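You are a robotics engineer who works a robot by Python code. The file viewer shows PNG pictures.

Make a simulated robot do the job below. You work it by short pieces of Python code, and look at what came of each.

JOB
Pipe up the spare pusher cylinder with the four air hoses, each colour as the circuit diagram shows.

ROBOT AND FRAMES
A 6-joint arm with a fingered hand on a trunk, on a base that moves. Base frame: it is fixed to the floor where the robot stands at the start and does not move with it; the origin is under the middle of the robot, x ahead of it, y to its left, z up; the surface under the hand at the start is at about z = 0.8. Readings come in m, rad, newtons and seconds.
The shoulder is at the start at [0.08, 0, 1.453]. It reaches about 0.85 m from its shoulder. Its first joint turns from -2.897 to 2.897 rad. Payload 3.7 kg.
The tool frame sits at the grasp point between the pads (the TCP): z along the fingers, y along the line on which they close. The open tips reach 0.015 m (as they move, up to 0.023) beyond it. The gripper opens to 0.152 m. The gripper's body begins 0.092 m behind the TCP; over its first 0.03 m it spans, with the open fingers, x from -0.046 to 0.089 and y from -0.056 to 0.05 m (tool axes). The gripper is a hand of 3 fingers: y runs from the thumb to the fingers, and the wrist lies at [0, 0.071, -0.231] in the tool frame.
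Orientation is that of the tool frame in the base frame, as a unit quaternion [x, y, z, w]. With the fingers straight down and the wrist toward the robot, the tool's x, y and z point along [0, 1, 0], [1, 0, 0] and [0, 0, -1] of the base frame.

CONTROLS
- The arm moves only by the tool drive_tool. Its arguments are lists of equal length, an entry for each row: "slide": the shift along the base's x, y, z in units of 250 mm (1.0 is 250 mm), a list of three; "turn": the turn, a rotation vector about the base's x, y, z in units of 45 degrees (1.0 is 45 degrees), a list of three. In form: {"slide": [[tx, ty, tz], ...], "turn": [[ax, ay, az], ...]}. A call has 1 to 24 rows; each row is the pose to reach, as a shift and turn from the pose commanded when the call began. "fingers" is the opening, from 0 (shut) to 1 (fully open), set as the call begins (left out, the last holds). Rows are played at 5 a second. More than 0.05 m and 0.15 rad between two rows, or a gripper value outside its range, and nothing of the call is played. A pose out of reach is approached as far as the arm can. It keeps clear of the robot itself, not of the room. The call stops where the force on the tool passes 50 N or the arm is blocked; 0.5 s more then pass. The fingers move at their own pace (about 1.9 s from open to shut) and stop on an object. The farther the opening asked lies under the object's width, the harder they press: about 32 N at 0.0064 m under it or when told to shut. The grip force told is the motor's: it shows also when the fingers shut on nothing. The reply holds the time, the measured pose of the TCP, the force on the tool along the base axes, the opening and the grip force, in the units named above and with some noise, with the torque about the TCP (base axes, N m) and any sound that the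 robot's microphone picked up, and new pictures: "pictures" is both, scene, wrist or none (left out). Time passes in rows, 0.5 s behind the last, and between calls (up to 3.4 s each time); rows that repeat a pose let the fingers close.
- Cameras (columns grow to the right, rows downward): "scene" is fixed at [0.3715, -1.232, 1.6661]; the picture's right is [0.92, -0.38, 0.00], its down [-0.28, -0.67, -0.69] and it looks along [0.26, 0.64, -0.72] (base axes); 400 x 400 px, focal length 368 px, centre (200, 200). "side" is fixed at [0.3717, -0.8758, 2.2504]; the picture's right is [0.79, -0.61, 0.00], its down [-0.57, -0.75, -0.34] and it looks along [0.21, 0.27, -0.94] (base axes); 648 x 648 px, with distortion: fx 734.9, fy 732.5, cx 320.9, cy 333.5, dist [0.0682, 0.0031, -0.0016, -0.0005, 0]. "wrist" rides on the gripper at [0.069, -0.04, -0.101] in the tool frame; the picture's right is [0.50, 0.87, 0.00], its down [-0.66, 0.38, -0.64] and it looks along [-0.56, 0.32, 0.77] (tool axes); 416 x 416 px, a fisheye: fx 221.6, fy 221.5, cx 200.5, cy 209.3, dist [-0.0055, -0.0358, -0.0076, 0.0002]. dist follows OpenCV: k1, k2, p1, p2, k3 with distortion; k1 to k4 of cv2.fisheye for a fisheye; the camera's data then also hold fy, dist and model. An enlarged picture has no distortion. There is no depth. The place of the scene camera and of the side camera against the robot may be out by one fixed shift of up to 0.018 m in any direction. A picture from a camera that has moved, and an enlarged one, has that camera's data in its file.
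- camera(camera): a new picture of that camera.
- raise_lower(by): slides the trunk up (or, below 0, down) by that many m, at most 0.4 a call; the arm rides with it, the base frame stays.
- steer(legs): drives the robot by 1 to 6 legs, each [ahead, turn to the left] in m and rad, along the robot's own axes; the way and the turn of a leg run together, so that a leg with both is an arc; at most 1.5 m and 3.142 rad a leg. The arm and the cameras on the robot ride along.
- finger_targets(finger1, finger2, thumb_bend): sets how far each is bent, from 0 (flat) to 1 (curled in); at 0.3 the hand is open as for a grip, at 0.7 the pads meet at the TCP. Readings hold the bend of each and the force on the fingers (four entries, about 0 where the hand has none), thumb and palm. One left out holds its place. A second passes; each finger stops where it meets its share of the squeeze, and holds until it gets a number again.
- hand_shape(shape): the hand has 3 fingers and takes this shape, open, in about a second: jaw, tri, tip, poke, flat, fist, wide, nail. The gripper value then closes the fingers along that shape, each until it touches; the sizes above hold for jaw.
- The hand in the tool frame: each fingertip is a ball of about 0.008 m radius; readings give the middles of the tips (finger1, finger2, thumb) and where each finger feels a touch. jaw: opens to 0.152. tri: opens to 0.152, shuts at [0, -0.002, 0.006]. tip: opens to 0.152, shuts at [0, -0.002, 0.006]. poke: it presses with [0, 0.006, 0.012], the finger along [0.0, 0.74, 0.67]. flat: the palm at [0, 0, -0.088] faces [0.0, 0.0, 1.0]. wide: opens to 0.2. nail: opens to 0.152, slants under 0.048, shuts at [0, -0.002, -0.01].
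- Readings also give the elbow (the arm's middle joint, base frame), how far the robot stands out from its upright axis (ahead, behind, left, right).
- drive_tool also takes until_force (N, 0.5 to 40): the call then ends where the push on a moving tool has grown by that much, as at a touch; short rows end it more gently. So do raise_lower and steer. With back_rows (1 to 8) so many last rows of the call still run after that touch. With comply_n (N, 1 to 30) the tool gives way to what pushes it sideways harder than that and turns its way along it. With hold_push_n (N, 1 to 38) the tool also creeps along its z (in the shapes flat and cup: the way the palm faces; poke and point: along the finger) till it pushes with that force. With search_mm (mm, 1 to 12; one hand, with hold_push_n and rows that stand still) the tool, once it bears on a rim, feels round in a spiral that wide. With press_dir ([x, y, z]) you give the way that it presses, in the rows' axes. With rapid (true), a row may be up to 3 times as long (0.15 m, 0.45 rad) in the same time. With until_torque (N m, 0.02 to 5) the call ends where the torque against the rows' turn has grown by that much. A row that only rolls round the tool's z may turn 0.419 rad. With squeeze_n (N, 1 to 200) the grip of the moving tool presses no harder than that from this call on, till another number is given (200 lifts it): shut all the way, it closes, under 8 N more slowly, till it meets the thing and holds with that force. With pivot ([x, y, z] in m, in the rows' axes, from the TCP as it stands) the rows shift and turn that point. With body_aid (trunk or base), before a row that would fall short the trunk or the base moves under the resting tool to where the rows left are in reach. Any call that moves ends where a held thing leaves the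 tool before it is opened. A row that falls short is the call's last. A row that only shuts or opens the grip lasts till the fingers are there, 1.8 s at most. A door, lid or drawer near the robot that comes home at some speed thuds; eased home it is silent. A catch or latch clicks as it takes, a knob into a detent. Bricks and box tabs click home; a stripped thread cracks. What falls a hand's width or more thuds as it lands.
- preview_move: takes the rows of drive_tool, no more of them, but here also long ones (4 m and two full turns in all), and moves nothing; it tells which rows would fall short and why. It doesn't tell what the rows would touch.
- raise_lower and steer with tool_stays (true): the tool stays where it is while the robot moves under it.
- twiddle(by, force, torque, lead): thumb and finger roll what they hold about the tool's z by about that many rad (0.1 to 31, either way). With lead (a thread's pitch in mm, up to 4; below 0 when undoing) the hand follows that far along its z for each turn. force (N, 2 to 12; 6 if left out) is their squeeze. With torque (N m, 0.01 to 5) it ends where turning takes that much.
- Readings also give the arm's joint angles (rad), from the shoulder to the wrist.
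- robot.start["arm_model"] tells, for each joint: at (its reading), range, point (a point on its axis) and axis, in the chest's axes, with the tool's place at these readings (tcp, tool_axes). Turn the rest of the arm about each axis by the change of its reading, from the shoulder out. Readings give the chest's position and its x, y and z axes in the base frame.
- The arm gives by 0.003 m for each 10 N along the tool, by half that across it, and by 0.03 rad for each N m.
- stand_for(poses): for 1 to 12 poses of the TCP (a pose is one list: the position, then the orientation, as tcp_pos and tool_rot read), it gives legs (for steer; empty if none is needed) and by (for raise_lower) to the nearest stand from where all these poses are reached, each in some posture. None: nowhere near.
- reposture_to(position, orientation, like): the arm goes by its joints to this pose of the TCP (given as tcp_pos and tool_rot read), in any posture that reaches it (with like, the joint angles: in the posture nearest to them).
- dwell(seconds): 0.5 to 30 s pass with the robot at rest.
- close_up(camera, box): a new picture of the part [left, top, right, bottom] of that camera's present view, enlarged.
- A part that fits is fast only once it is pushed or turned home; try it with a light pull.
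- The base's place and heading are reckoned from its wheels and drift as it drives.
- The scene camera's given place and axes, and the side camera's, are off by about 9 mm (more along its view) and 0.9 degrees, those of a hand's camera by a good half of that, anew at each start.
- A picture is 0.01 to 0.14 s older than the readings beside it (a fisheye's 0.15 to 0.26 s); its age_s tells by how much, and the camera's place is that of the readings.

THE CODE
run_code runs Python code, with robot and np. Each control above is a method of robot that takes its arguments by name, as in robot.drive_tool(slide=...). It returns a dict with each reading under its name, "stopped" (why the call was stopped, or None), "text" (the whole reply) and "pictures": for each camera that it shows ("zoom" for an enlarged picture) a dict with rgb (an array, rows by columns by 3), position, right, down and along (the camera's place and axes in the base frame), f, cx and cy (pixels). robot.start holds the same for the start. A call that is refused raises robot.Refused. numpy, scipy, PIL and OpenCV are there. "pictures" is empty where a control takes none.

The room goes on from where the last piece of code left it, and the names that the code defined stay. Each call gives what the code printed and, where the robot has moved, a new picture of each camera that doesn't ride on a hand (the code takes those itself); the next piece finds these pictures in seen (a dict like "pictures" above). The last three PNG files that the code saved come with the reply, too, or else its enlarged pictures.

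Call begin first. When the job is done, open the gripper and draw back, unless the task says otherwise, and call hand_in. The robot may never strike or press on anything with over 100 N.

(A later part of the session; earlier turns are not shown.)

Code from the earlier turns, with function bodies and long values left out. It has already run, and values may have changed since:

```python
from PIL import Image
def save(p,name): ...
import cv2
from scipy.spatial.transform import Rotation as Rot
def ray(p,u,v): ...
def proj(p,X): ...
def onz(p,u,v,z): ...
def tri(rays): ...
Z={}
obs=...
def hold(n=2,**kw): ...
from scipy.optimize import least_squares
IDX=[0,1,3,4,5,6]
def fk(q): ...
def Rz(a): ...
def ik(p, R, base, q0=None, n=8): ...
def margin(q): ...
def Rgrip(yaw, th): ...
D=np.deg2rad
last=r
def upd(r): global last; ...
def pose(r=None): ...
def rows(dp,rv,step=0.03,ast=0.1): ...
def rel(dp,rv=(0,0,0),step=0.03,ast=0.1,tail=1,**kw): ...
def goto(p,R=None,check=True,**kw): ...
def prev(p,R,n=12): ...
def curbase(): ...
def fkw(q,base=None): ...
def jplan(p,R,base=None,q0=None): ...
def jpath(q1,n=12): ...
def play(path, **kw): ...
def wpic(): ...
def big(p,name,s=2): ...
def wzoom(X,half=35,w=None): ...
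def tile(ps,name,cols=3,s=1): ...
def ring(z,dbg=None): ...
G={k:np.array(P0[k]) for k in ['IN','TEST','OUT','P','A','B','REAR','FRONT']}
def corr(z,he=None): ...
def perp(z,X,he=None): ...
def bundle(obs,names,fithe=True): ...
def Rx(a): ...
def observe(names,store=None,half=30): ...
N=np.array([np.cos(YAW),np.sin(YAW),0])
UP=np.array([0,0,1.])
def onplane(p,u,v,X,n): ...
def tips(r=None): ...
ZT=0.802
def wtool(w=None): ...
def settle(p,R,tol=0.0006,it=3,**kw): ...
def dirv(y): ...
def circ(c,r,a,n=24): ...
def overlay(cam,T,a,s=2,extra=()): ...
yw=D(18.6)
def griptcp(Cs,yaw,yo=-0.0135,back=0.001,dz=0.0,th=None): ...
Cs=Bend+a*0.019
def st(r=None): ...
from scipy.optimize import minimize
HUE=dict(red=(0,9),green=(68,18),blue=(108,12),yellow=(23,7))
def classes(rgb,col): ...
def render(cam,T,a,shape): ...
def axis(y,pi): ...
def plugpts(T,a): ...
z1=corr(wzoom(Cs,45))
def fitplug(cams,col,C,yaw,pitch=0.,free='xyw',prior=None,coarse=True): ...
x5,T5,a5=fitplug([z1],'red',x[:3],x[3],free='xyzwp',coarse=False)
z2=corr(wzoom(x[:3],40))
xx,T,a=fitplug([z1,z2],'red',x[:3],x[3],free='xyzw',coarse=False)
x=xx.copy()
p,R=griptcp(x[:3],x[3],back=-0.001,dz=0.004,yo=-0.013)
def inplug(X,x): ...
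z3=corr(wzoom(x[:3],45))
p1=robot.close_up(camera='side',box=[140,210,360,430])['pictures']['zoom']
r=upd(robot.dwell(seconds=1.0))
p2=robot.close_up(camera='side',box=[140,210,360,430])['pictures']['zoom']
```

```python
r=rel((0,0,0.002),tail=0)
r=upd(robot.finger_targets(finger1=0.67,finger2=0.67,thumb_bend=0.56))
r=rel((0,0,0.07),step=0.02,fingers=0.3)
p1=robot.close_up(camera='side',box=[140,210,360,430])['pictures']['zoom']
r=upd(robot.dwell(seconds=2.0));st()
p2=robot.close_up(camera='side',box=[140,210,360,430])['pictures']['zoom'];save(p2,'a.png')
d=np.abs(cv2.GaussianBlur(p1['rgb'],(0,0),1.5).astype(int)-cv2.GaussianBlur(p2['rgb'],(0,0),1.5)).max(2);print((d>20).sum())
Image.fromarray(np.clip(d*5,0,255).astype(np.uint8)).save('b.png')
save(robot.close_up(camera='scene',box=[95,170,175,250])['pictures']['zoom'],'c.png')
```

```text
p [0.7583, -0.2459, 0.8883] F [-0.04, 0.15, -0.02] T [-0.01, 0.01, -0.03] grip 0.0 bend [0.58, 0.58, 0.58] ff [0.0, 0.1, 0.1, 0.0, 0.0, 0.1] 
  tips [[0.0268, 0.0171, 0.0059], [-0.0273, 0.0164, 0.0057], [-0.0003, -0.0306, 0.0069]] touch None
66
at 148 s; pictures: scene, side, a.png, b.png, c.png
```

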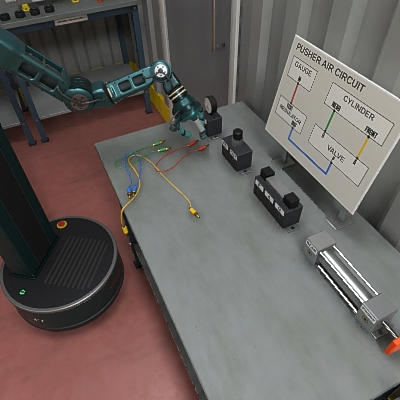

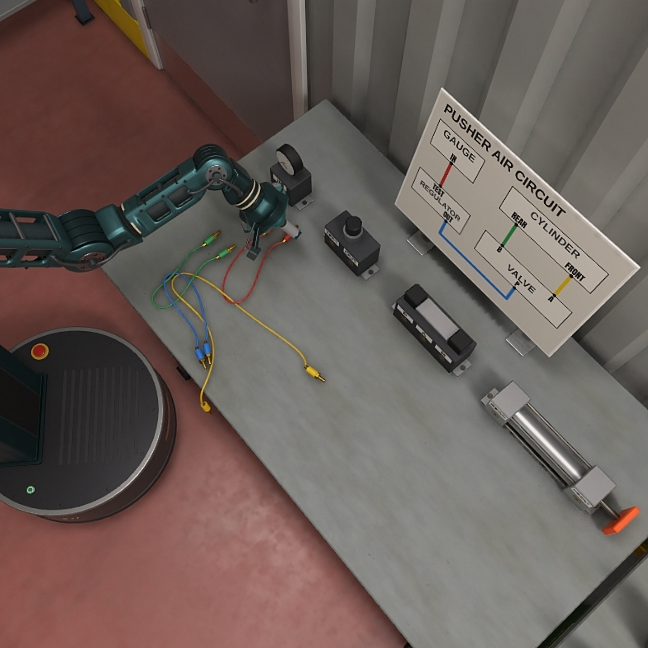

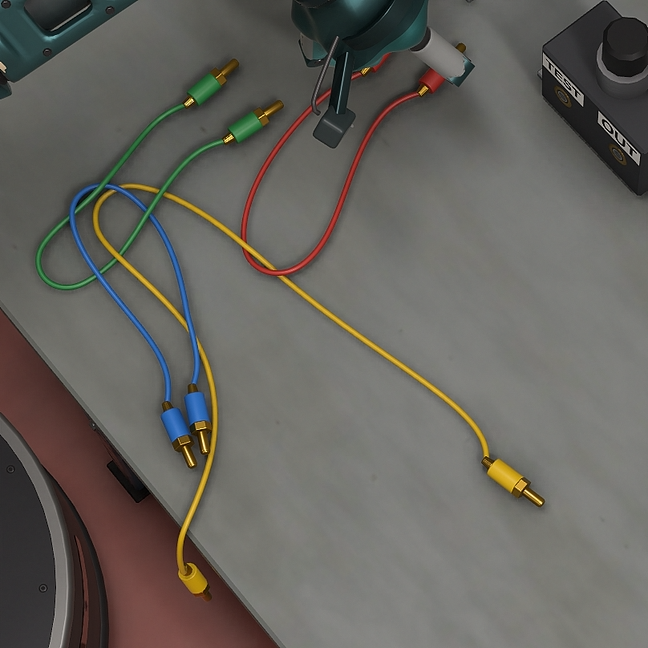

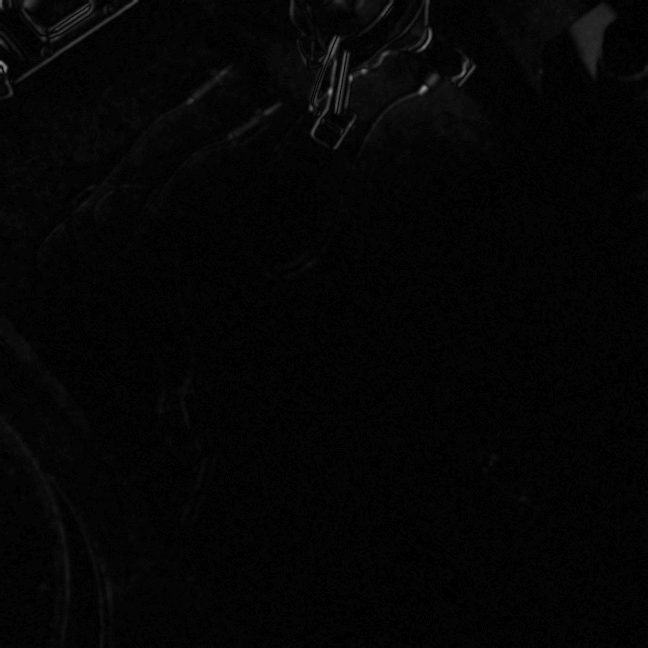

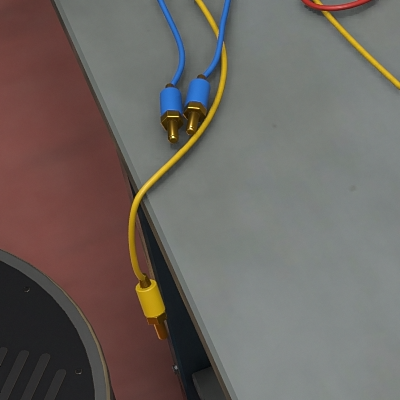

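```python
# calibrate the two fixed cameras on points measured by the wrist camera
kn={'IN':G['IN'],'TEST':G['TEST'],'OUT':G['OUT'],'A':np.array([0.8399,-0.6115,0.842]),'redtip1':np.array([0.7785,-0.2083,0.8095]),'redtip2':np.array([0.7898,-0.2456,0.8095])}
def camfit(i,heights=True):
    def f(he):
        r_=[]
        for k,X in kn.items():
            nm,u,v=obs[k][i];z=dict(Z[nm]);z['uv']=(u,v);r_+=list(perp(z,X,he)/0.001)
        for k in ['P','B','REAR','FRONT']:
            nm,u,v=obs[k][i];X=onz(corr(Z[nm],he),u,v,0.842);r_.append((X-G['IN'])@N/0.002)
        return np.r_[r_,he[:3]/0.015,he[3:]/0.012]
    s=least_squares(f,np.zeros(6));print(np.round(s.fun,1));return s.x
HS=camfit(0);HC=camfit(1);print(HS,HC)
for k in obs: 
    print(k,tri([ray(corr(Z[nm],h),u,v) for (nm,u,v),h in zip(obs[k],(HS,HC))]))
def szoom(box): return corr(robot.close_up(camera='side',box=[int(b) for b in box])['pictures']['zoom'],HS)
def czoom(box): return corr(robot.close_up(camera='scene',box=[int(b) for b in box])['pictures']['zoom'],HC)
s1=szoom([175,365,235,425]);c1=czoom([105,198,150,243]);tile([s1,c1],'a.png')
```

```text
[-0.4  0.7  0.1  0.2  0.6  0.1  0.3  0.5  0.  -0.4 -0.5  0.1  0.3 -0.9 -0.1  0.1 -0.4 -0.1  0.1  0.1 -0.  -0.1 -0.2  0.3  0.4  0.1  0.   1.5]
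[-0.6  0.2  0.  -0.2  0.5  0.1 -0.2  1.3  0.2 -0.2  0.2  0.   1.  -0.9 -0.1 -0.  -1.  -0.1  0.  -0.1  0.1 -0.4  0.1 -0.6  1.1  0.   1.2 -0. ]
[-0.0025  0.0049  0.0055  0.0012  0.      0.0178] [ 0.0021 -0.0088  0.0158  0.0005  0.0139 -0.0005]
IN (array([ 0.8199, -0.1634,  0.8416]), [0.0, 0.0])
TEST (array([ 0.827 , -0.333 ,  0.8421]), [0.0001, 0.0001])
OUT (array([ 0.8294, -0.3933,  0.8438]), [0.0003, 0.0003])
P (array([ 0.8373, -0.5572,  0.8422]), [0.0001, 0.0001])
A (array([ 0.8394, -0.6124,  0.8433]), [0.0, 0.0])
B (array([ 0.8418, -0.6669,  0.8431]), [0.0004, 0.0004])
REAR (array([ 0.8486, -0.8164,  0.8436]), [0.0001, 0.0001])
FRONT (array([ 0.857 , -1.0256,  0.8454]), [0.0008, 0.0008])
redtip1 (array([ 0.7775, -0.2087,  0.8091]), [0.0002, 0.0002])
redtip2 (array([ 0.79  , -0.2451,  0.8078]), [0.0, 0.0])
bolt1 (array([ 0.8515, -0.2074,  0.8105]), [0.0004, 0.0004])
bolt2 (array([ 0.8614, -0.4258,  0.8108]), [0.0002, 0.0002])
bolt3 (array([ 0.8732, -0.7047,  0.8112]), [0.0002, 0.0002])
at 148 s; pictures: a.png
```

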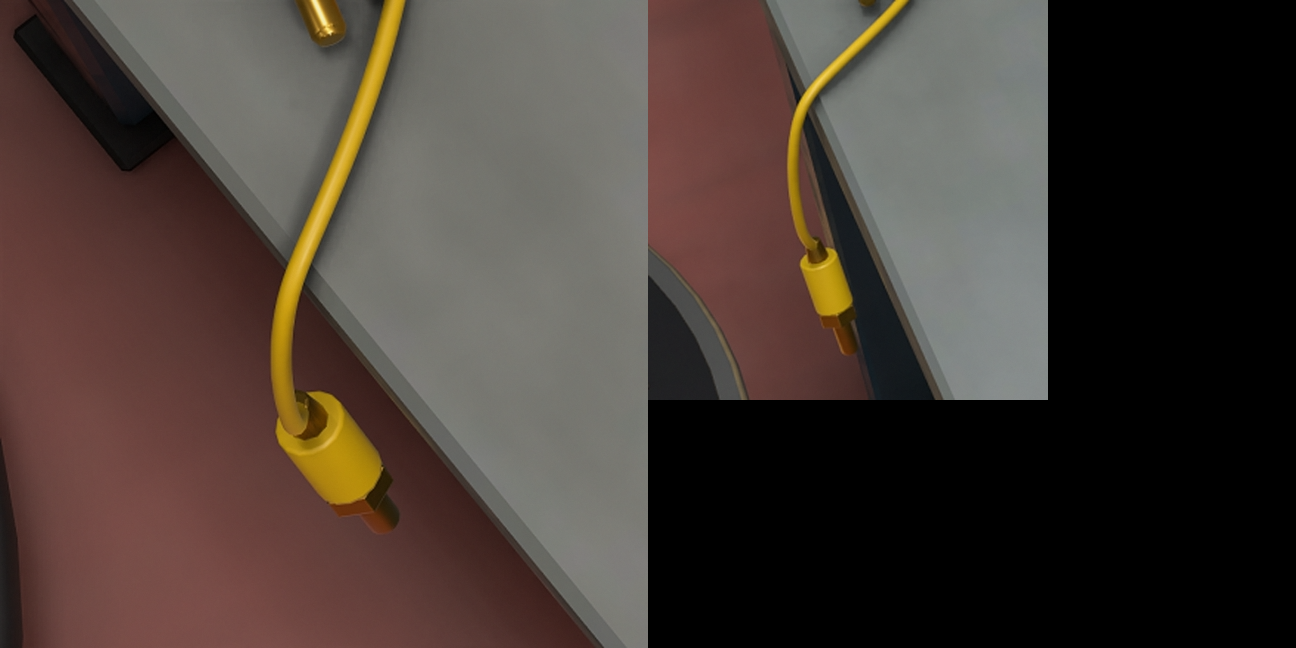

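```python
for k in ['P','A','B','REAR','FRONT']:
    X=tri([ray(corr(Z[nm],h),u,v) for (nm,u,v),h in zip(obs[k],(HS,HC))])[0];X[2]=0.842;G[k]=X
Bh,e1=tri([ray(s1,301,403),ray(c1,814-648,244)]);Th,e2=tri([ray(s1,383,520),ray(c1,849-648,351)])
print(Bh,e1,Th,e2,np.linalg.norm(Th-Bh),(Th-Bh)/np.linalg.norm(Th-Bh))
for uv in [(310,268),(620,645),(80,0)]: print('edge',onz(s1,*uv,ZT))
print('edge',onz(c1,820-648,98,ZT),onz(c1,950-648,398,ZT))
for uv in [(345,170),(395,5),(290,290),(283,350)]: print('hose',onz(s1,*uv,ZT+0.003))
ah=(Th-Bh)/np.linalg.norm(Th-Bh);Ch=Bh+ah*0.0195
def Rplug(a,up,th):
    up=up-a*(up@a);up=up/np.linalg.norm(up);y=np.cross(up,a);z=a*np.sin(th)-up*np.cos(th);return np.stack([np.cross(y,z),y,z],1)
print(np.abs(Rplug(dirv(0.3),UP,0.5)-Rgrip(0.3,0.5)).max())
for th in [35,45,55]:
  for az in [120,150,180,210]:
    R=Rplug(ah,dirv(D(az)),D(th))
    for dz in [0,-0.12]:
        b=list(curbase());b[3]+=dz
        s=ik(Ch,R,b,n=8)
        print(th,az,dz,[(np.round(q[IDX],2).tolist(),round(float(margin(q)),2),np.round(fkw(q,b)[2][2],2).tolist()) for q in s])
```

```text
[ 0.4211 -0.4154  0.7193] [0.0007, 0.0007] [ 0.4222 -0.4314  0.6728] [0.0012, 0.0012] 0.04921963866561413 [ 0.0214 -0.3263 -0.945 ]
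edge [ 0.4341 -0.4199  0.802 ]
edge [ 0.4382 -0.5138  0.802 ]
edge [ 0.4296 -0.3502  0.802 ]
edge [ 0.4361 -0.4233  0.802 ] [ 0.4414 -0.5699  0.802 ]
hose [ 0.45   -0.4093  0.805 ]
hose [ 0.4759 -0.3885  0.805 ]
hose [ 0.4286 -0.4221  0.805 ]
hose [ 0.421  -0.4308  0.805 ]
1.1102230246251565e-16
35 120 0 [([0.48, -0.14, 0.99, -1.22, 0.71, 2.5], 0.25, [0.18, -0.11, 0.98]), ([0.48, -0.14, 0.99, 1.92, -0.71, -0.64], 0.94, [0.18, -0.11, 0.98])]
35 120 -0.12 [([0.48, -0.36, 1.72, 1.3, -0.69, 0.15], 0.79, [0.14, -0.04, 0.87]), ([0.48, -0.36, 1.72, -1.84, 0.69, -2.99], 0.01, [0.14, -0.04, 0.87])]
35 150 0 [([0.83, -0.01, 1.01, 1.15, -1.29, -0.45], 0.72, [0.19, -0.15, 0.98])]
35 150 -0.12 [([0.83, -0.18, 1.69, 1.07, -1.52, 0.02], 0.49, [0.18, -0.1, 0.86])]
35 180 0 [([0.84, 0.24, 0.83, 0.77, -1.61, -0.57], 0.4, [0.2, -0.24, 1.0])]
35 180 -0.12 [([0.84, 0.09, 1.53, 0.87, -1.99, -0.17], 0.02, [0.19, -0.19, 0.87])]
35 210 0 []
35 210 -0.12 []
45 120 0 [([0.45, -0.19, 1.23, 1.5, -0.61, -0.07], 0.96, [0.17, -0.09, 0.98])]
45 120 -0.12 [([0.45, -0.35, 1.85, -2.19, 0.78, -2.52], 0.18, [0.14, -0.05, 0.87]), ([0.45, -0.35, 1.85, 0.95, -0.78, 0.63], 0.71, [0.14, -0.05, 0.87])]
45 150 0 [([0.74, -0.06, 1.23, 1.0, -1.26, -0.11], 0.75, [0.19, -0.13, 0.98])]
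45 150 -0.12 [([0.74, -0.17, 1.82, 0.93, -1.54, 0.29], 0.47, [0.18, -0.1, 0.86])]
45 180 0 [([0.76, 0.15, 1.09, 0.69, -1.63, -0.3], 0.38, [0.2, -0.21, 0.99])]
45 180 -0.12 [([0.76, 0.07, 1.67, 0.77, -2.0, 0.04], 0.01, [0.2, -0.18, 0.87])]
45 210 0 [([0.67, 0.41, 0.79, 0.38, -1.77, -0.56], 0.23, [0.24, -0.28, 1.03])]
45 210 -0.12 []
55 120 0 [([0.42, -0.2, 1.38, -2.06, 0.66, -2.66], 0.3, [0.17, -0.09, 0.98]), ([0.42, -0.2, 1.38, 1.08, -0.66, 0.48], 0.96, [0.17, -0.09, 0.98])]
55 120 -0.12 [([0.42, -0.3, 1.94, 0.73, -0.95, 0.98], 0.62, [0.15, -0.07, 0.87]), ([0.42, -0.3, 1.94, -2.41, 0.95, -2.16], 0.01, [0.15, -0.07, 0.87])]
55 150 0 [([0.65, -0.07, 1.37, 0.84, -1.27, 0.21], 0.74, [0.19, -0.13, 0.98])]
55 150 -0.12 [([0.65, -0.13, 1.89, 0.79, -1.59, 0.55], 0.41, [0.18, -0.11, 0.86])]
55 180 0 [([0.66, 0.12, 1.24, 0.59, -1.64, -0.05], 0.37, [0.21, -0.19, 0.99])]
55 180 -0.12 []
55 210 0 [([0.58, 0.32, 1.02, 0.31, -1.82, -0.35], 0.18, [0.24, -0.25, 1.01])]
55 210 -0.12 []
at 148 s; pictures: none, as the robot has not moved
```

```python
def edge_x(y): return 0.4341-0.047*(y+0.42)
def handpts(p,R):
    P=np.array([[0,0,0.015],[0.045,0.03,0],[-0.045,0.03,0],[0,-0.05,0],[0.06,0.035,-0.045],[-0.06,0.035,-0.045],[0,-0.07,-0.045],[0.095,-0.055,-0.1],[0.095,-0.055,-0.13],[0.05,0.05,-0.1],[-0.05,0.05,-0.1],[0,-0.06,-0.12]])
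    return P@R.T+p
def clearance(q,base=None):
    p,R,pts=fkw(q,base);m=9
    def dtab(X): 
        dx=edge_x(X[1])-X[0];dz=X[2]-ZT
        return np.hypot(max(dx,0),max(dz,0)) if (dx>0 or dz>0) else max(dx,dz)
    h=min(dtab(X) for X in handpts(p,R))
    ar=min(dtab(pts[2]+(pts[4]-pts[2])*t)-0.075 for t in np.linspace(0,1,5))
    return round(h,3),round(ar,3)
def jmove(q1,dry=False,**kw):
    q0=np.array(last['joint angles'],float);n=4
    while True:
        path=jpath(q1,n);pp=[pose()]+path
        if all(np.linalg.norm(a[0]-b[0])<0.035 and Rot.from_matrix(a[1]@b[1].T).magnitude()<0.11 for a,b in zip(pp,pp[1:])): break
        n+=2
    if dry:
        for i in np.linspace(0,1,7)[1:]: print(fkw(q0+(q1-q0)*i)[0],clearance(q0+(q1-q0)*i))
        return
    return play(path,**kw)
THh=D(38)
Rh=Rplug(ah,dirv(D(178)),THh); uph=-(Rh@np.array([np.sin(THh),0,np.cos(THh)])); print(uph)
pg=Ch-Rh@np.array([0,-0.0135,0.006])
qA=jplan((0.60,-0.32,1.0),Rgrip(0,D(20)))
qB=jplan(pg+uph*0.06+[0,0,0.22],Rh,q0=[0.8,0.2,0,1.0,0.75,-1.6,-0.5]);qC=jplan(pg+uph*0.06,Rh,q0=[0.8,0.2,0,1.0,0.75,-1.6,-0.5])
print(qA,qB,qC,sep='\n')
for q0,q1 in [(np.array(last['joint angles']),qA),(qA,qB),(qB,qC)]:
    if q0 is None or q1 is None: continue
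    for i in np.linspace(0,1,7)[1:]: print(fkw(q0+(q1-q0)*i)[0],clearance(q0+(q1-q0)*i))
    print()
```

```text
[-0.9992  0.0242 -0.031 ]
[-0.2224  0.4349  0.      2.0592 -0.5591 -1.8638 -2.1472]
None
[ 1.0282  0.1989  0.      0.9559  0.6741 -1.7405 -0.5961]
[ 0.7396 -0.2668  0.9094] (np.float64(0.092), np.float64(0.184))
[ 0.717  -0.2846  0.93  ] (np.float64(0.112), np.float64(0.178))
[ 0.6912 -0.299   0.9497] (np.float64(0.132), np.float64(0.174))
[ 0.6628 -0.3097  0.968 ] (np.float64(0.15), np.float64(0.17))
[ 0.6322 -0.3168  0.9849] (np.float64(0.167), np.float64(0.166))
[ 0.6  -0.32  1.  ] (np.float64(0.183), np.float64(0.164))
at 148 s; pictures: none, as the robot has not moved
```

```python
qB=qC.copy();qB[0]=1.25;qB[1]=0.3;qB[3]=1.5
qB2=qC.copy();qB2[0]=1.2;qB2[3]=1.05
for q0,q1 in [(qA,qB),(qB,qB2),(qB2,qC)]:
    for i in np.linspace(0,1,7)[1:]: print(fkw(q0+(q1-q0)*i)[0],clearance(q0+(q1-q0)*i))
    print()
```

```text
[ 0.5813 -0.383   0.9715] (np.float64(0.156), np.float64(0.171))
[ 0.5469 -0.4447  0.9493] (np.float64(0.124), np.float64(0.183))
[ 0.4962 -0.5041  0.9331] (np.float64(0.097), np.float64(0.201))
[ 0.4277 -0.5578  0.9211] (np.float64(0.086), np.float64(0.224))
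[ 0.3413 -0.5998  0.9103] (np.float64(0.13), np.float64(0.248))
[ 0.2403 -0.6225  0.8979] (np.float64(0.203), np.float64(0.271))

[ 0.2488 -0.6057  0.8655] (np.float64(0.187), np.float64(0.268))
[ 0.2576 -0.5861  0.8343] (np.float64(0.174), np.float64(0.264))
[ 0.2668 -0.5639  0.8046] (np.float64(0.156), np.float64(0.261))
[ 0.2761 -0.5391  0.7767] (np.float64(0.141), np.float64(0.258))
[ 0.2856 -0.5119  0.7507] (np.float64(0.129), np.float64(0.255))
[ 0.2951 -0.4824  0.727 ] (np.float64(0.119), np.float64(0.249))

[ 0.3062 -0.4749  0.7234] (np.float64(0.108), np.float64(0.242))
[ 0.3169 -0.467   0.72  ] (np.float64(0.096), np.float64(0.235))
[ 0.3273 -0.4587  0.7166] (np.float64(0.085), np.float64(0.227))
[ 0.3374 -0.45    0.7132] (np.float64(0.074), np.float64(0.217))
[ 0.3471 -0.441   0.71  ] (np.float64(0.063), np.float64(0.207))
[ 0.3563 -0.4317  0.7068] (np.float64(0.053), np.float64(0.197))
at 148 s; pictures: none, as the robot has not moved
```

```python
for q in (qA,qB,qB2):
    r=jmove(q); print(r['tcp_pos'],r['joint angles'])
    if r['stopped']: break
upd(robot.dwell(seconds=1.0))
v1=corr(wzoom(Ch,30))
r=jmove(qC);upd(robot.dwell(seconds=1.0));print(last['tcp_pos'],last['joint angles'])
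w=wpic();big(w,'b.png')
v2=corr(wzoom(Ch,35))
tile([overlay(v,Ch+ah*0.0332,ah,1.5) for v in (v1,v2)],'a.png')
```

```text
[0.6005, -0.3206, 1.0005] [-0.225, 0.436, 0.0, 2.059, -0.559, -1.859, -2.15]
[0.2392, -0.622, 0.897] [1.251, 0.3, 0.0, 1.496, 0.675, -1.742, -0.599]
[0.2965, -0.4811, 0.7254] [1.192, 0.19, 0.0, 1.059, 0.677, -1.733, -0.585]
[0.3559, -0.4331, 0.7086] [1.026, 0.197, 0.0, 0.965, 0.675, -1.744, -0.595]
at 162 s; pictures: scene, side, b.png, a.png
```

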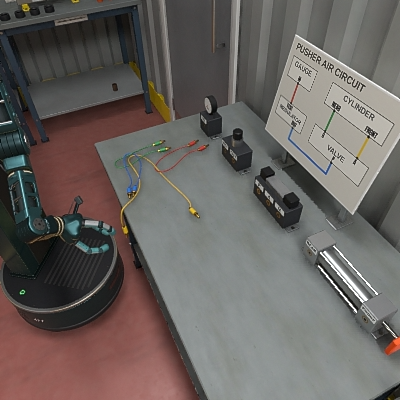

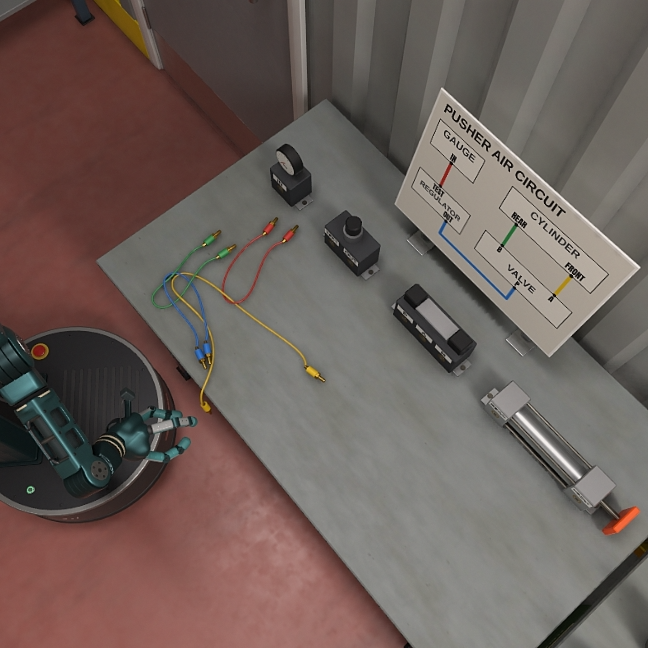

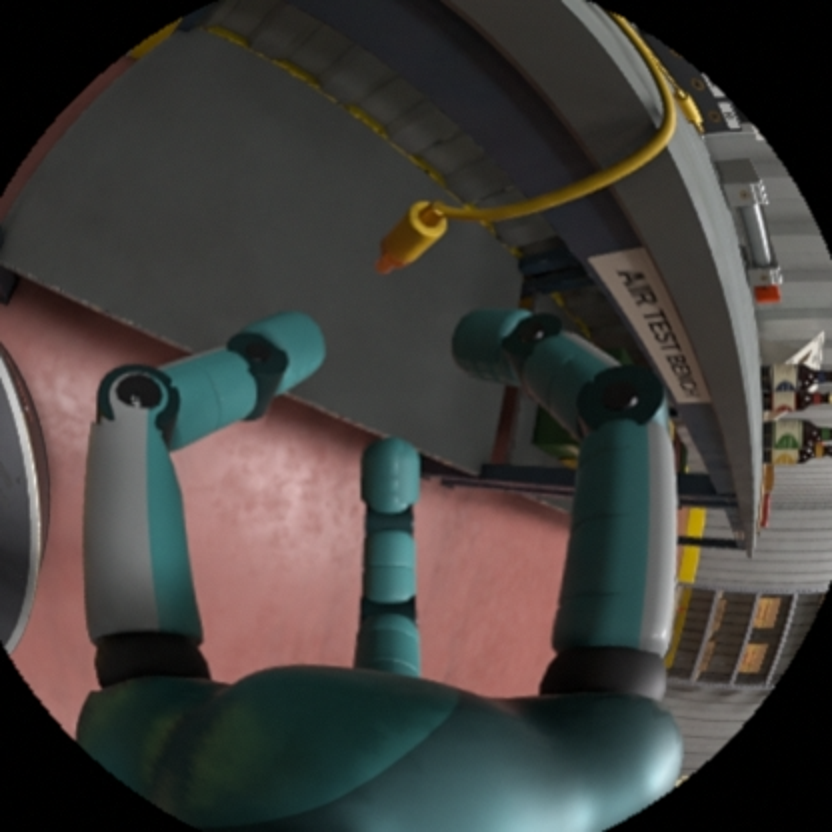

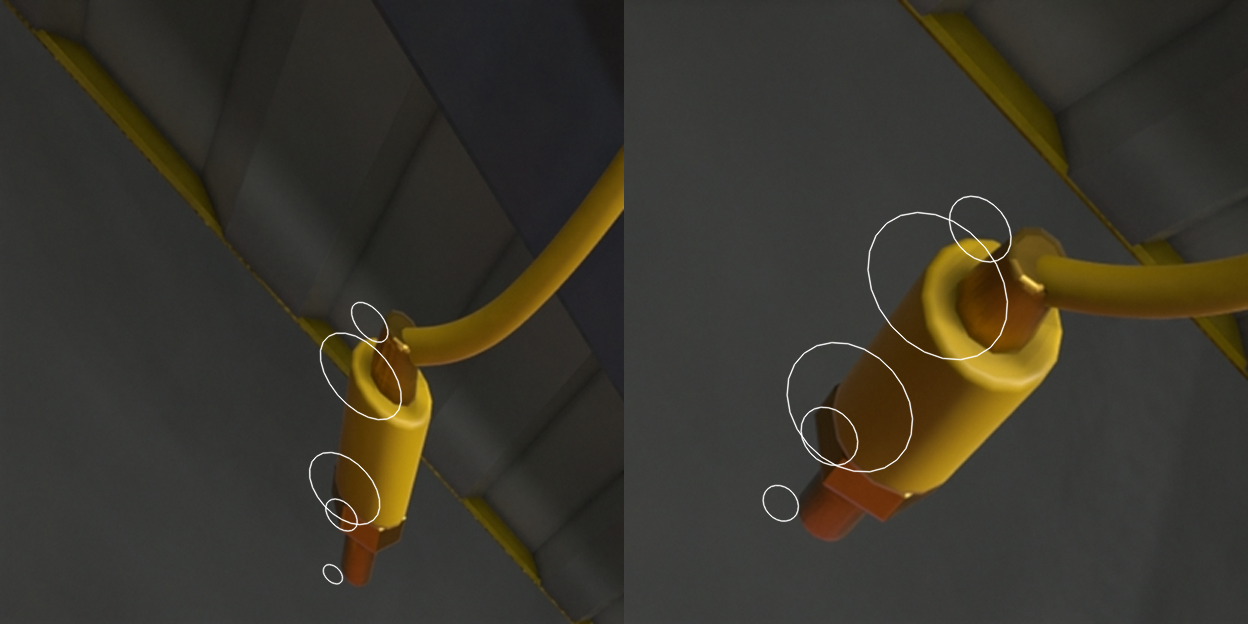

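```python
HUE['yellow']=(17,14)
def ang(a): return np.arctan2(a[1],a[0]),np.arcsin(a[2])
def circ(c,r,a,n=24):
    e1=np.cross(a,[0.01,0.02,1] if abs(a[2])<0.8 else [1,0,0]);e1/=np.linalg.norm(e1);e2=np.cross(a,e1);t=np.linspace(0,2*np.pi,n,endpoint=False)
    return c+r*(np.outer(np.cos(t),e1)+np.outer(np.sin(t),e2))
xh,Th,ah2=fitplug([v1,v2],'yellow',Ch,*ang(ah),free='xyzwp');print(xh,ah2)
Rh=Rplug(ah2,dirv(D(178)),THh); uph=-(Rh@np.array([np.sin(THh),0,np.cos(THh)]))
pg=xh[:3]+ah2*0.001-Rh@np.array([0,-0.016,0.006])
upd(robot.finger_targets(finger1=0.685,finger2=0.685,thumb_bend=0.53))
settle(pg+uph*0.028,Rh,step=0.01);upd(robot.dwell(seconds=0.5))
v3=corr(wzoom(xh[:3],38))
xh,Th,ah2=fitplug([v1,v2,v3],'yellow',xh[:3],xh[3],xh[4],free='xyzwp',coarse=False);print(xh,ah2)
tile([overlay(v,Th,ah2,1.2,tips()) for v in (v1,v2,v3)],'a.png')
```

```text
[ 0.42   -0.4253  0.7066 -1.405  -1.253 ] [ 0.0516 -0.3082 -0.9499]
[ 0.4199 -0.4253  0.7063 -1.3952 -1.2551] [ 0.0542 -0.3057 -0.9506]
at 167 s; pictures: scene, side, a.png
```

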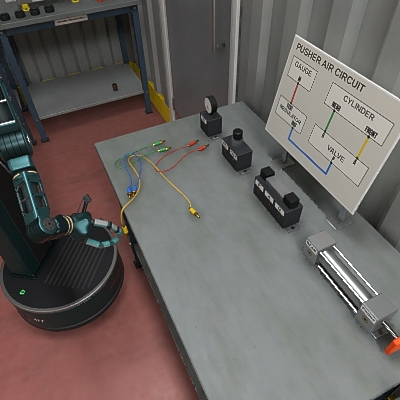

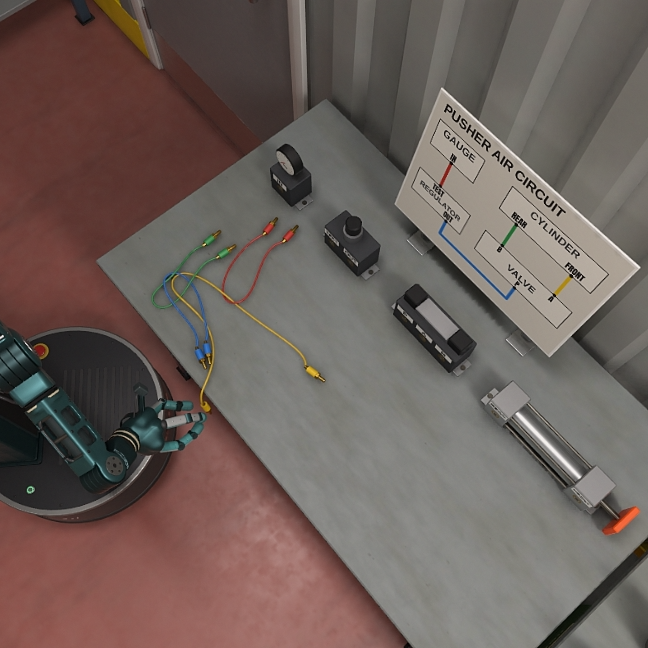

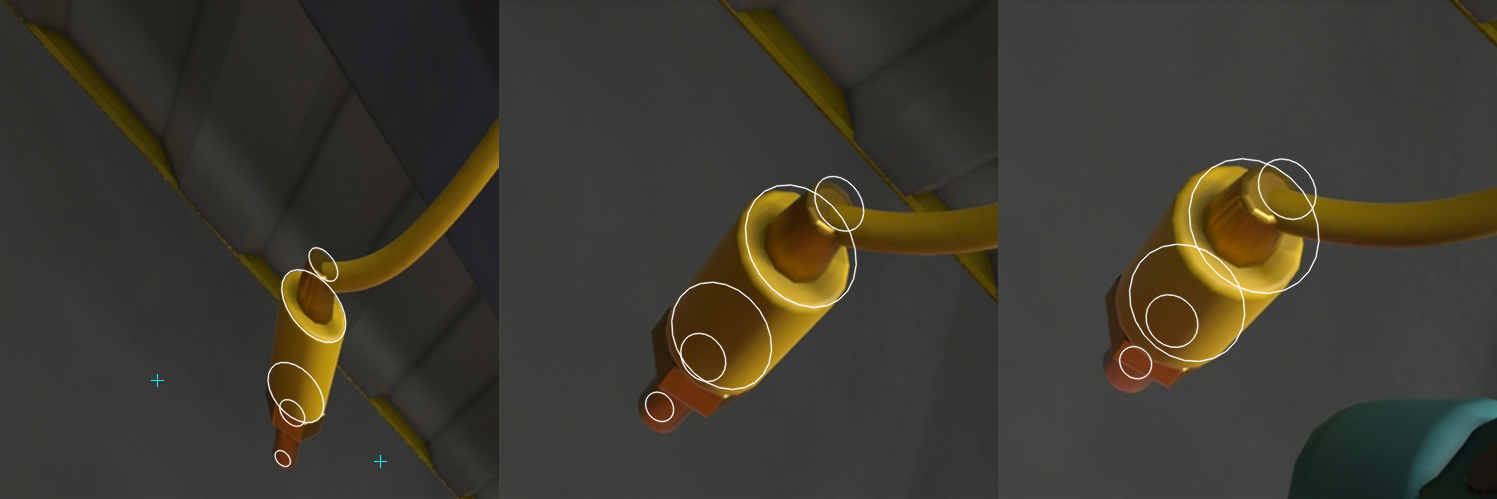

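```python
Cc=xh[:3]+ah2*0.001+Rh[:,1]*(-0.0008)
pg=Cc+ah2*0.001-Rh@np.array([0,-0.016,0.006])-uph*0.001
settle(pg,Rh,step=0.008);st()
upd(robot.finger_targets(finger1=0.695,finger2=0.695))
settle(pg-Rh[:,1]*0.003,Rh,step=0.008);st()
vs=[corr(wzoom(Cc,45))]
for tb in [0.59,0.615,0.63,0.645]:
    r=upd(robot.finger_targets(thumb_bend=tb));st()
    if r['finger forces'][4]>5: break
vs.append(corr(wzoom(Cc,45)))
tile([overlay(v,Cc+ah2*0.0332,ah2,1.5,tips()) for v in vs],'a.png')
```

```text
p [0.4157, -0.4405, 0.7136] F [0.06, -0.52, 0.08] T [0.01, -0.01, 0.01] grip 0.0 bend [0.68, 0.68, 0.53] ff [0.1, 0.1, 0.0, 0.0, 0.1, 0.0] 
  tips [[0.0112, 0.0066, 0.0057], [-0.0113, 0.0056, 0.0056], [-0.0001, -0.0405, 0.0058]] touch None
p [0.4162, -0.4364, 0.7113] F [-0.2, 0.09, 0.0] T [0.0, 0.04, 0.0] grip 0.1 bend [0.69, 0.69, 0.53] ff [0.0, 0.0, 0.1, 0.0, 0.0, 0.0] 
  tips [[0.0087, 0.0051, 0.006], [-0.0095, 0.005, 0.0063], [-0.0001, -0.0405, 0.0058]] touch None
p [0.4162, -0.4366, 0.7113] F [0.12, -0.09, -0.08] T [-0.02, -0.01, -0.01] grip 0.0 bend [0.69, 0.69, 0.59] ff [0.0, 0.1, 0.1, 0.0, 0.0, 0.0] 
  tips [[0.0087, 0.0051, 0.006], [-0.0095, 0.005, 0.0063], [0.0007, -0.0289, 0.0056]] touch None
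p [0.4162, -0.4365, 0.7113] F [0.11, 0.05, 0.07] T [0.01, -0.02, -0.01] grip 0.0 bend [0.69, 0.69, 0.61] ff [0.0, 0.0, 0.0, 0.0, 0.0, 0.1] 
  tips [[0.0087, 0.0051, 0.006], [-0.0095, 0.005, 0.0063], [0.0004, -0.0258, 0.0061]] touch None
p [0.4162, -0.4365, 0.7112] F [0.05, 0.08, -0.01] T [0.01, -0.01, -0.03] grip 2.9 bend [0.69, 0.68, 0.63] ff [0.3, 2.5, 0.0, 0.0, 3.4, 0.0] 
  tips [[0.0087, 0.0051, 0.006], [-0.0096, 0.0053, 0.0075], [0.0004, -0.021, 0.0061]] touch [None, [-0.0083, -0.0014, 0.0077], [-0.0014, -0.0138, 0.0047]]
p [0.4162, -0.4365, 0.7112] F [-0.28, -0.06, -0.21] T [-0.02, -0.01, -0.01] grip 4.9 bend [0.69, 0.68, 0.63] ff [0.3, 4.2, 0.0, 0.0, 5.2, 0.1] 
  tips [[0.0087, 0.0051, 0.006], [-0.0103, 0.0066, 0.0056], [0.0005, -0.019, 0.005]] touch [[0.006, -0.0002, 0.0025], [-0.0092, 0.0005, 0.007], [-0.0015, -0.0126, 0.0058]]
at 176 s; pictures: scene, side, a.png
```

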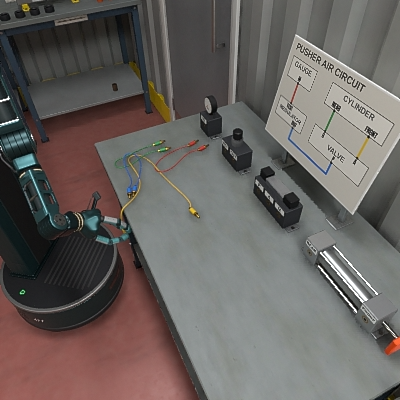

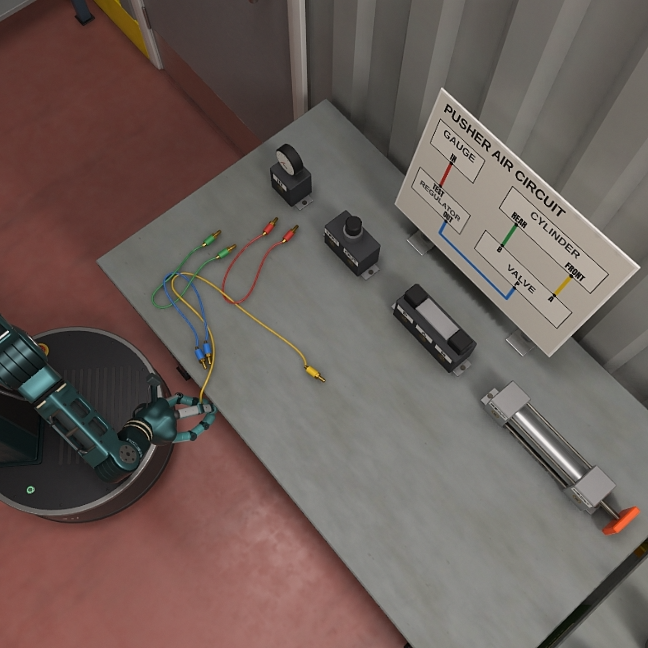

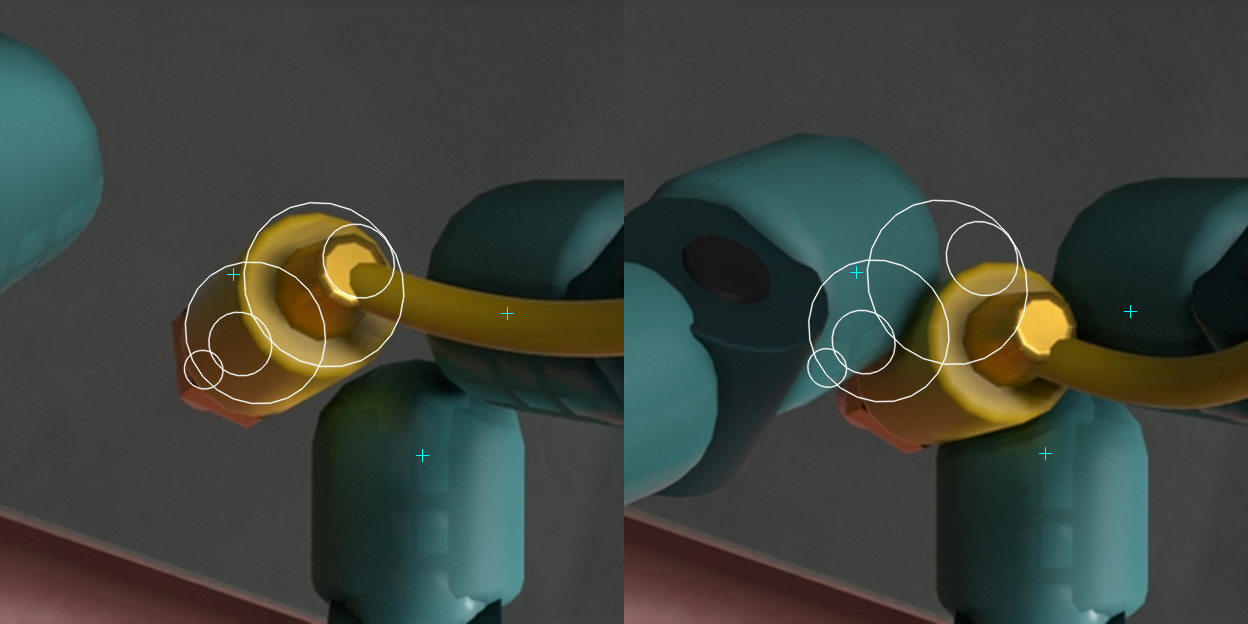

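```python
vs=[]
for t in [(0.71,0.70,0.65),(0.725,0.71,0.665),(0.74,0.72,0.68)]:
    r=upd(robot.finger_targets(finger1=t[0],finger2=t[1],thumb_bend=t[2]));st()
    vs.append(corr(wzoom(Cc,40)))
r=upd(robot.dwell(seconds=2));st();vs.append(corr(wzoom(Cc,40)))
tile([overlay(v,Cc+ah2*0.0332,ah2,1.2,tips()) for v in vs],'a.png',2)
```

```text
p [0.4162, -0.4365, 0.7112] F [0.1, -0.04, 0.23] T [0.02, 0.03, -0.01] grip 12.2 bend [0.71, 0.69, 0.65] ff [8.0, 7.6, 0.1, 0.0, 9.4, 0.1] 
  tips [[0.004, 0.0021, 0.0056], [-0.0081, 0.005, 0.0079], [0.0001, -0.0205, 0.0068]] touch [[-0.0002, -0.0001, 0.0037], [-0.0058, 0.0009, 0.0069], [-0.0012, -0.0145, 0.0061]]
p [0.4162, -0.4365, 0.7113] F [0.07, -0.19, -0.03] T [-0.01, -0.03, -0.03] grip 15.1 bend [0.72, 0.69, 0.67] ff [4.1, 12.6, 0.1, 0.0, 14.2, 0.0] 
  tips [[0.0052, 0.0035, 0.0035], [-0.009, 0.0047, 0.0059], [-0.0004, -0.0168, 0.0072]] touch [[0.0009, -0.0008, 0.0011], [-0.0081, 0.0002, 0.0062], [-0.0022, -0.013, 0.0059]]
p [0.4162, -0.4365, 0.7112] F [0.2, 0.27, 0.06] T [-0.03, 0.01, 0.03] grip 0.1 bend [0.73, 0.69, 0.67] ff [0.0, 0.1, 0.0, 0.1, 0.0, 0.0] 
  tips [[0.0026, 0.0013, 0.0017], [-0.009, 0.0047, 0.0059], [0.0001, -0.0132, 0.006]] touch None
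p [0.4162, -0.4365, 0.7112] F [-0.07, 0.1, -0.27] T [0.03, 0.01, 0.0] grip 0.0 bend [0.73, 0.69, 0.68] ff [0.0, 0.0, 0.0, 0.0, 0.1, 0.0] 
  tips [[0.0026, 0.0013, 0.0017], [-0.009, 0.0047, 0.0059], [-0.0002, -0.0115, 0.0061]] touch None
at 182 s; pictures: scene, side, a.png
```

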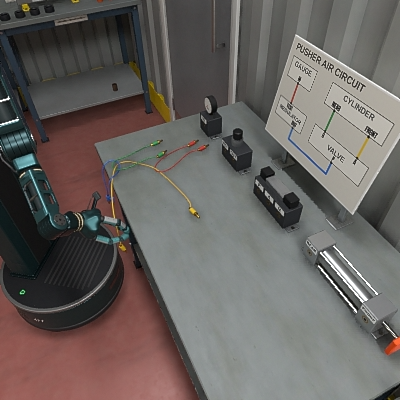

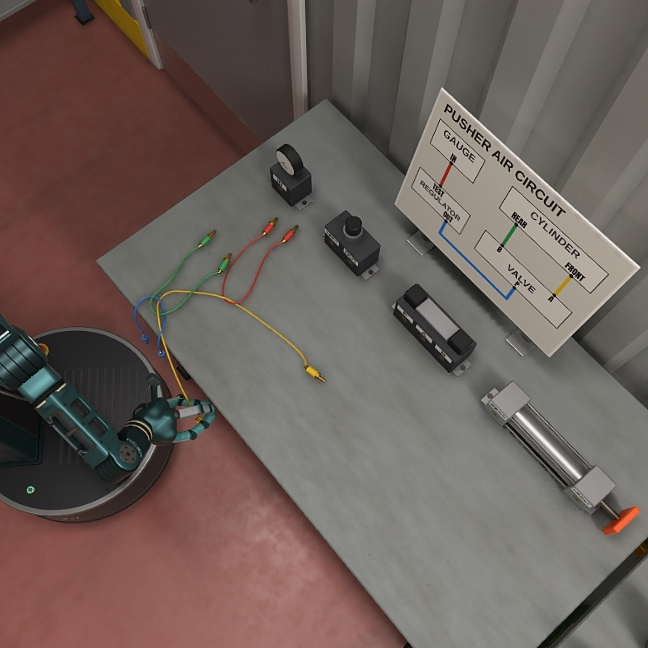

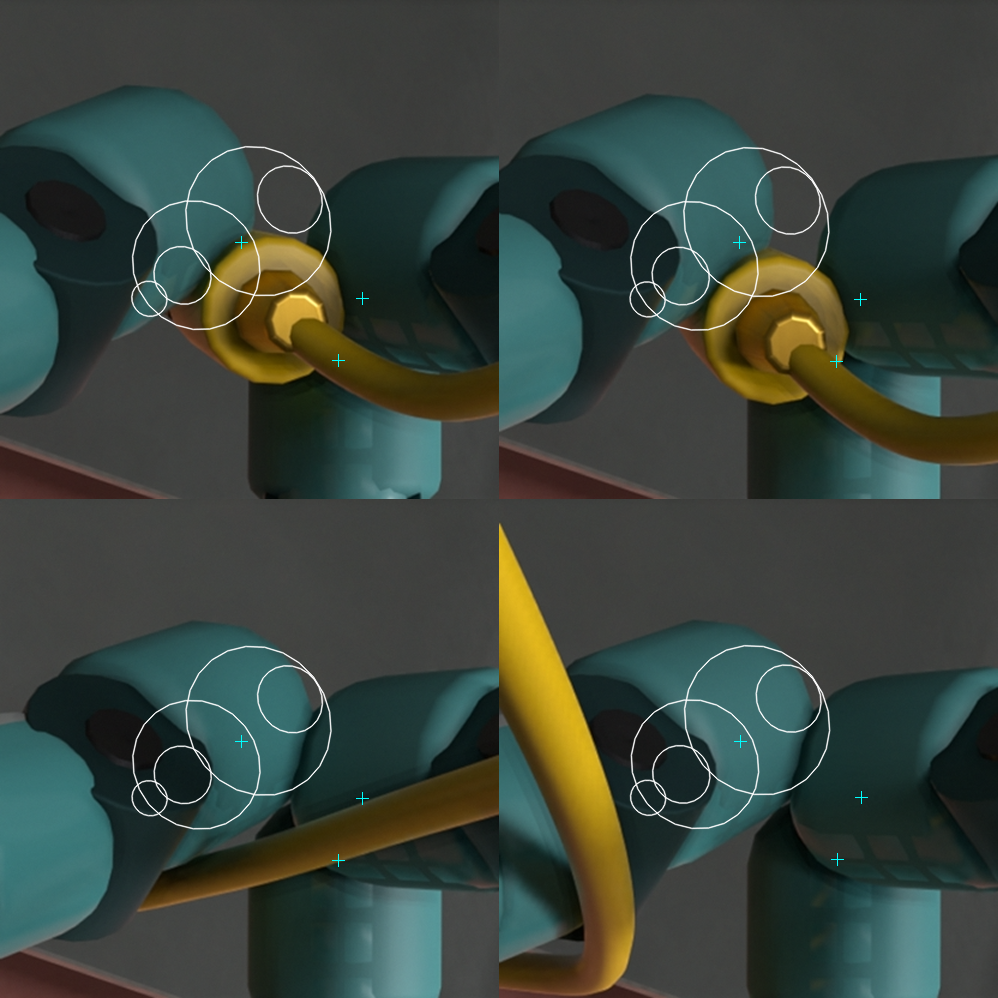

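```python
s1=szoom([115,235,275,445]);save(s1,'a.png')
c1=czoom([80,135,200,265]);tile([c1],'b.png',1,2)
big(wpic(),'c.png')
```

```text
at 185 s; pictures: a.png, b.png, c.png
```

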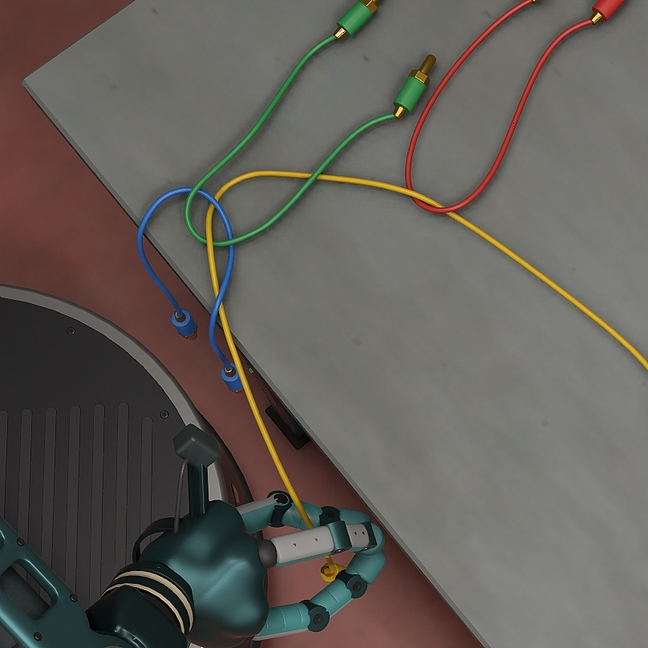

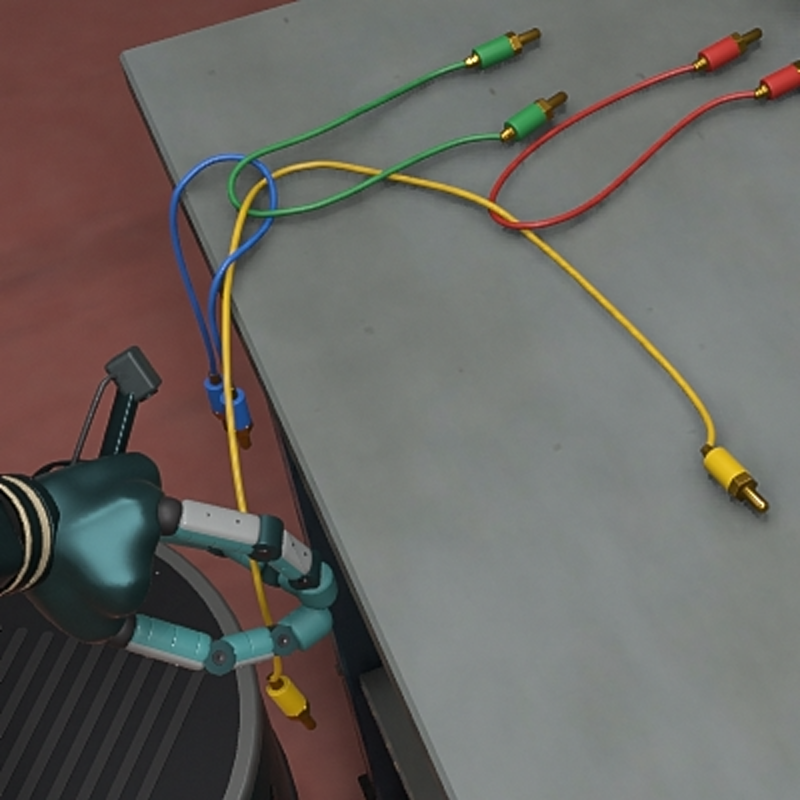

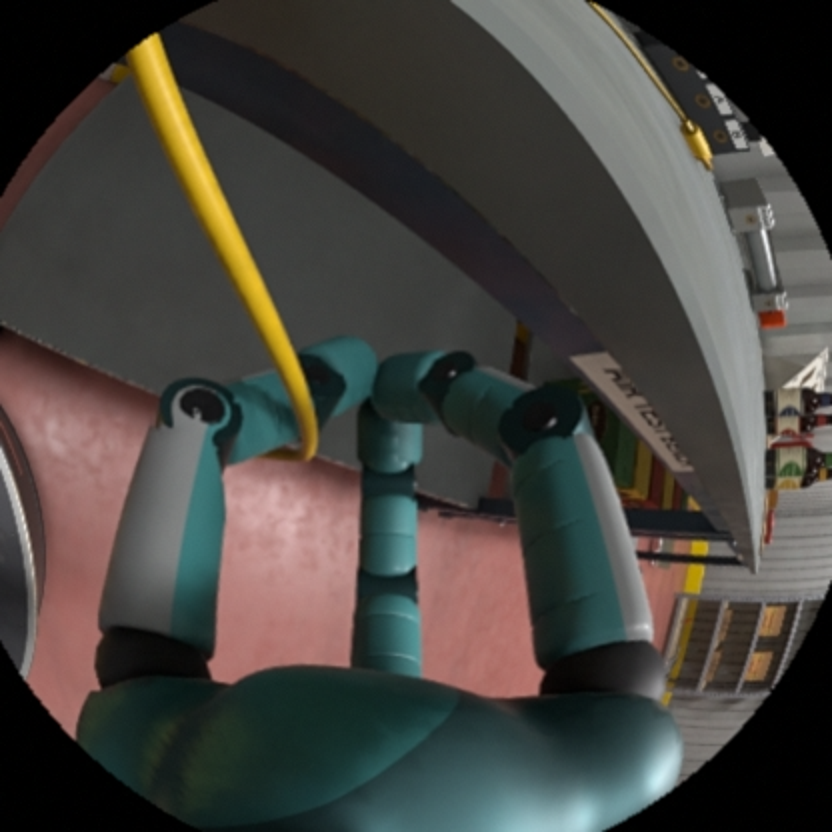

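```python
def t2(a,b): return tri([ray(s1,*a),ray(c1,b[0]/2,b[1]/2)])
print('ybarb',t2((329,562),(274,680)));print('blue1',t2((181,314),(214,377)));print('blue2',t2((229,371),(229,390)))
print('cross',t2((221,300),(229,262)),'apex cross',t2((216,201),(269,181)))
for uv in [(185,190),(150,210),(232,250),(208,240)]: print(onz(s1,*uv,ZT+0.003))
w=corr(wpic())
print('on thumb',tri([ray(w,313/2,440/2),ray(c1,257/2,575/2)]))
p,R=pose();print(p);print(R)
for n,X in dict(th_mid=(0,-0.03,-0.016),th_kn=(0,-0.052,-0.044),f2kn=(-0.044,0.025,-0.044),f1kn=(0.044,0.025,-0.044),palm2=(-0.04,0.025,-0.1),wrist=(0,0.071,-0.231)).items(): print(n,p+R@np.array(X))
print(last['joint angles'])
```

```text
ybarb (array([ 0.3923, -0.4023,  0.6089]), [0.001, 0.001])
blue1 (array([ 0.4131, -0.1936,  0.653 ]), [0.0004, 0.0004])
blue2 (array([ 0.4152, -0.2792,  0.7218]), [0.0008, 0.0008])
cross (array([ 0.4354, -0.2665,  0.8042]), [0.0005, 0.0005]) apex cross (array([ 0.4731, -0.2024,  0.7996]), [0.0003, 0.0003])
[ 0.4608 -0.1852  0.805 ]
[ 0.4339 -0.183   0.805 ]
[ 0.4617 -0.2414  0.805 ]
[ 0.4529 -0.2254  0.805 ]
on thumb (array([ 0.3966, -0.4147,  0.7144]), [0.0012, 0.0012])
[ 0.4162 -0.4365  0.7112]
[[ 0.5775 -0.0324  0.8157]
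 [ 0.2356 -0.9501 -0.2046]
 [ 0.7816  0.3104 -0.541 ]]
th_mid [ 0.4041 -0.4047  0.7105]
th_kn [ 0.382  -0.3781  0.7189]
f2kn [ 0.3541 -0.4616  0.7084]
f1kn [ 0.4049 -0.4409  0.7772]
palm2 [ 0.3107 -0.4492  0.7418]
wrist [ 0.2255 -0.4567  0.8582]
[0.857, 0.246, 0.0, 0.88, 0.777, -1.639, -0.501]
at 185 s; pictures: none, as the robot has not moved
```

```python
p,R=pose();q0=last['joint angles']
for X in [(0.40,-0.44,0.78),(0.40,-0.445,0.855),(0.46,-0.445,0.855),(0.52,-0.44,0.855),(0.58,-0.43,0.86),(0.64,-0.42,0.87)]:
    out=[]
    for cz in [1.32,1.36,1.40,1.46]:
        b=list(curbase());b[3]=cz
        s=ik(X,R,b,q0=q0,n=2)
        out.append((round(float(margin(s[0])),2),clearance(s[0],b)[1].item()) if s else None)
    print(X,out)
```

```text
(0.4, -0.44, 0.78) [(0.09, 0.183), (0.21, 0.183), (0.37, 0.183), None]
(0.4, -0.445, 0.855) [None, (0.0, 0.227), (0.11, 0.227), (0.31, 0.227)]
(0.46, -0.445, 0.855) [(0.04, 0.185), (0.13, 0.185), (0.24, 0.185), (0.44, 0.185)]
(0.52, -0.44, 0.855) [(0.17, 0.151), (0.27, 0.151), (0.37, 0.151), (0.58, 0.151)]
(0.58, -0.43, 0.86) [(0.3, 0.135), (0.39, 0.135), (0.5, 0.135), (0.57, 0.135)]
(0.64, -0.42, 0.87) [(0.41, 0.14), (0.51, 0.14), (0.61, 0.14), (0.2, 0.14)]
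at 185 s; pictures: none, as the robot has not moved
```

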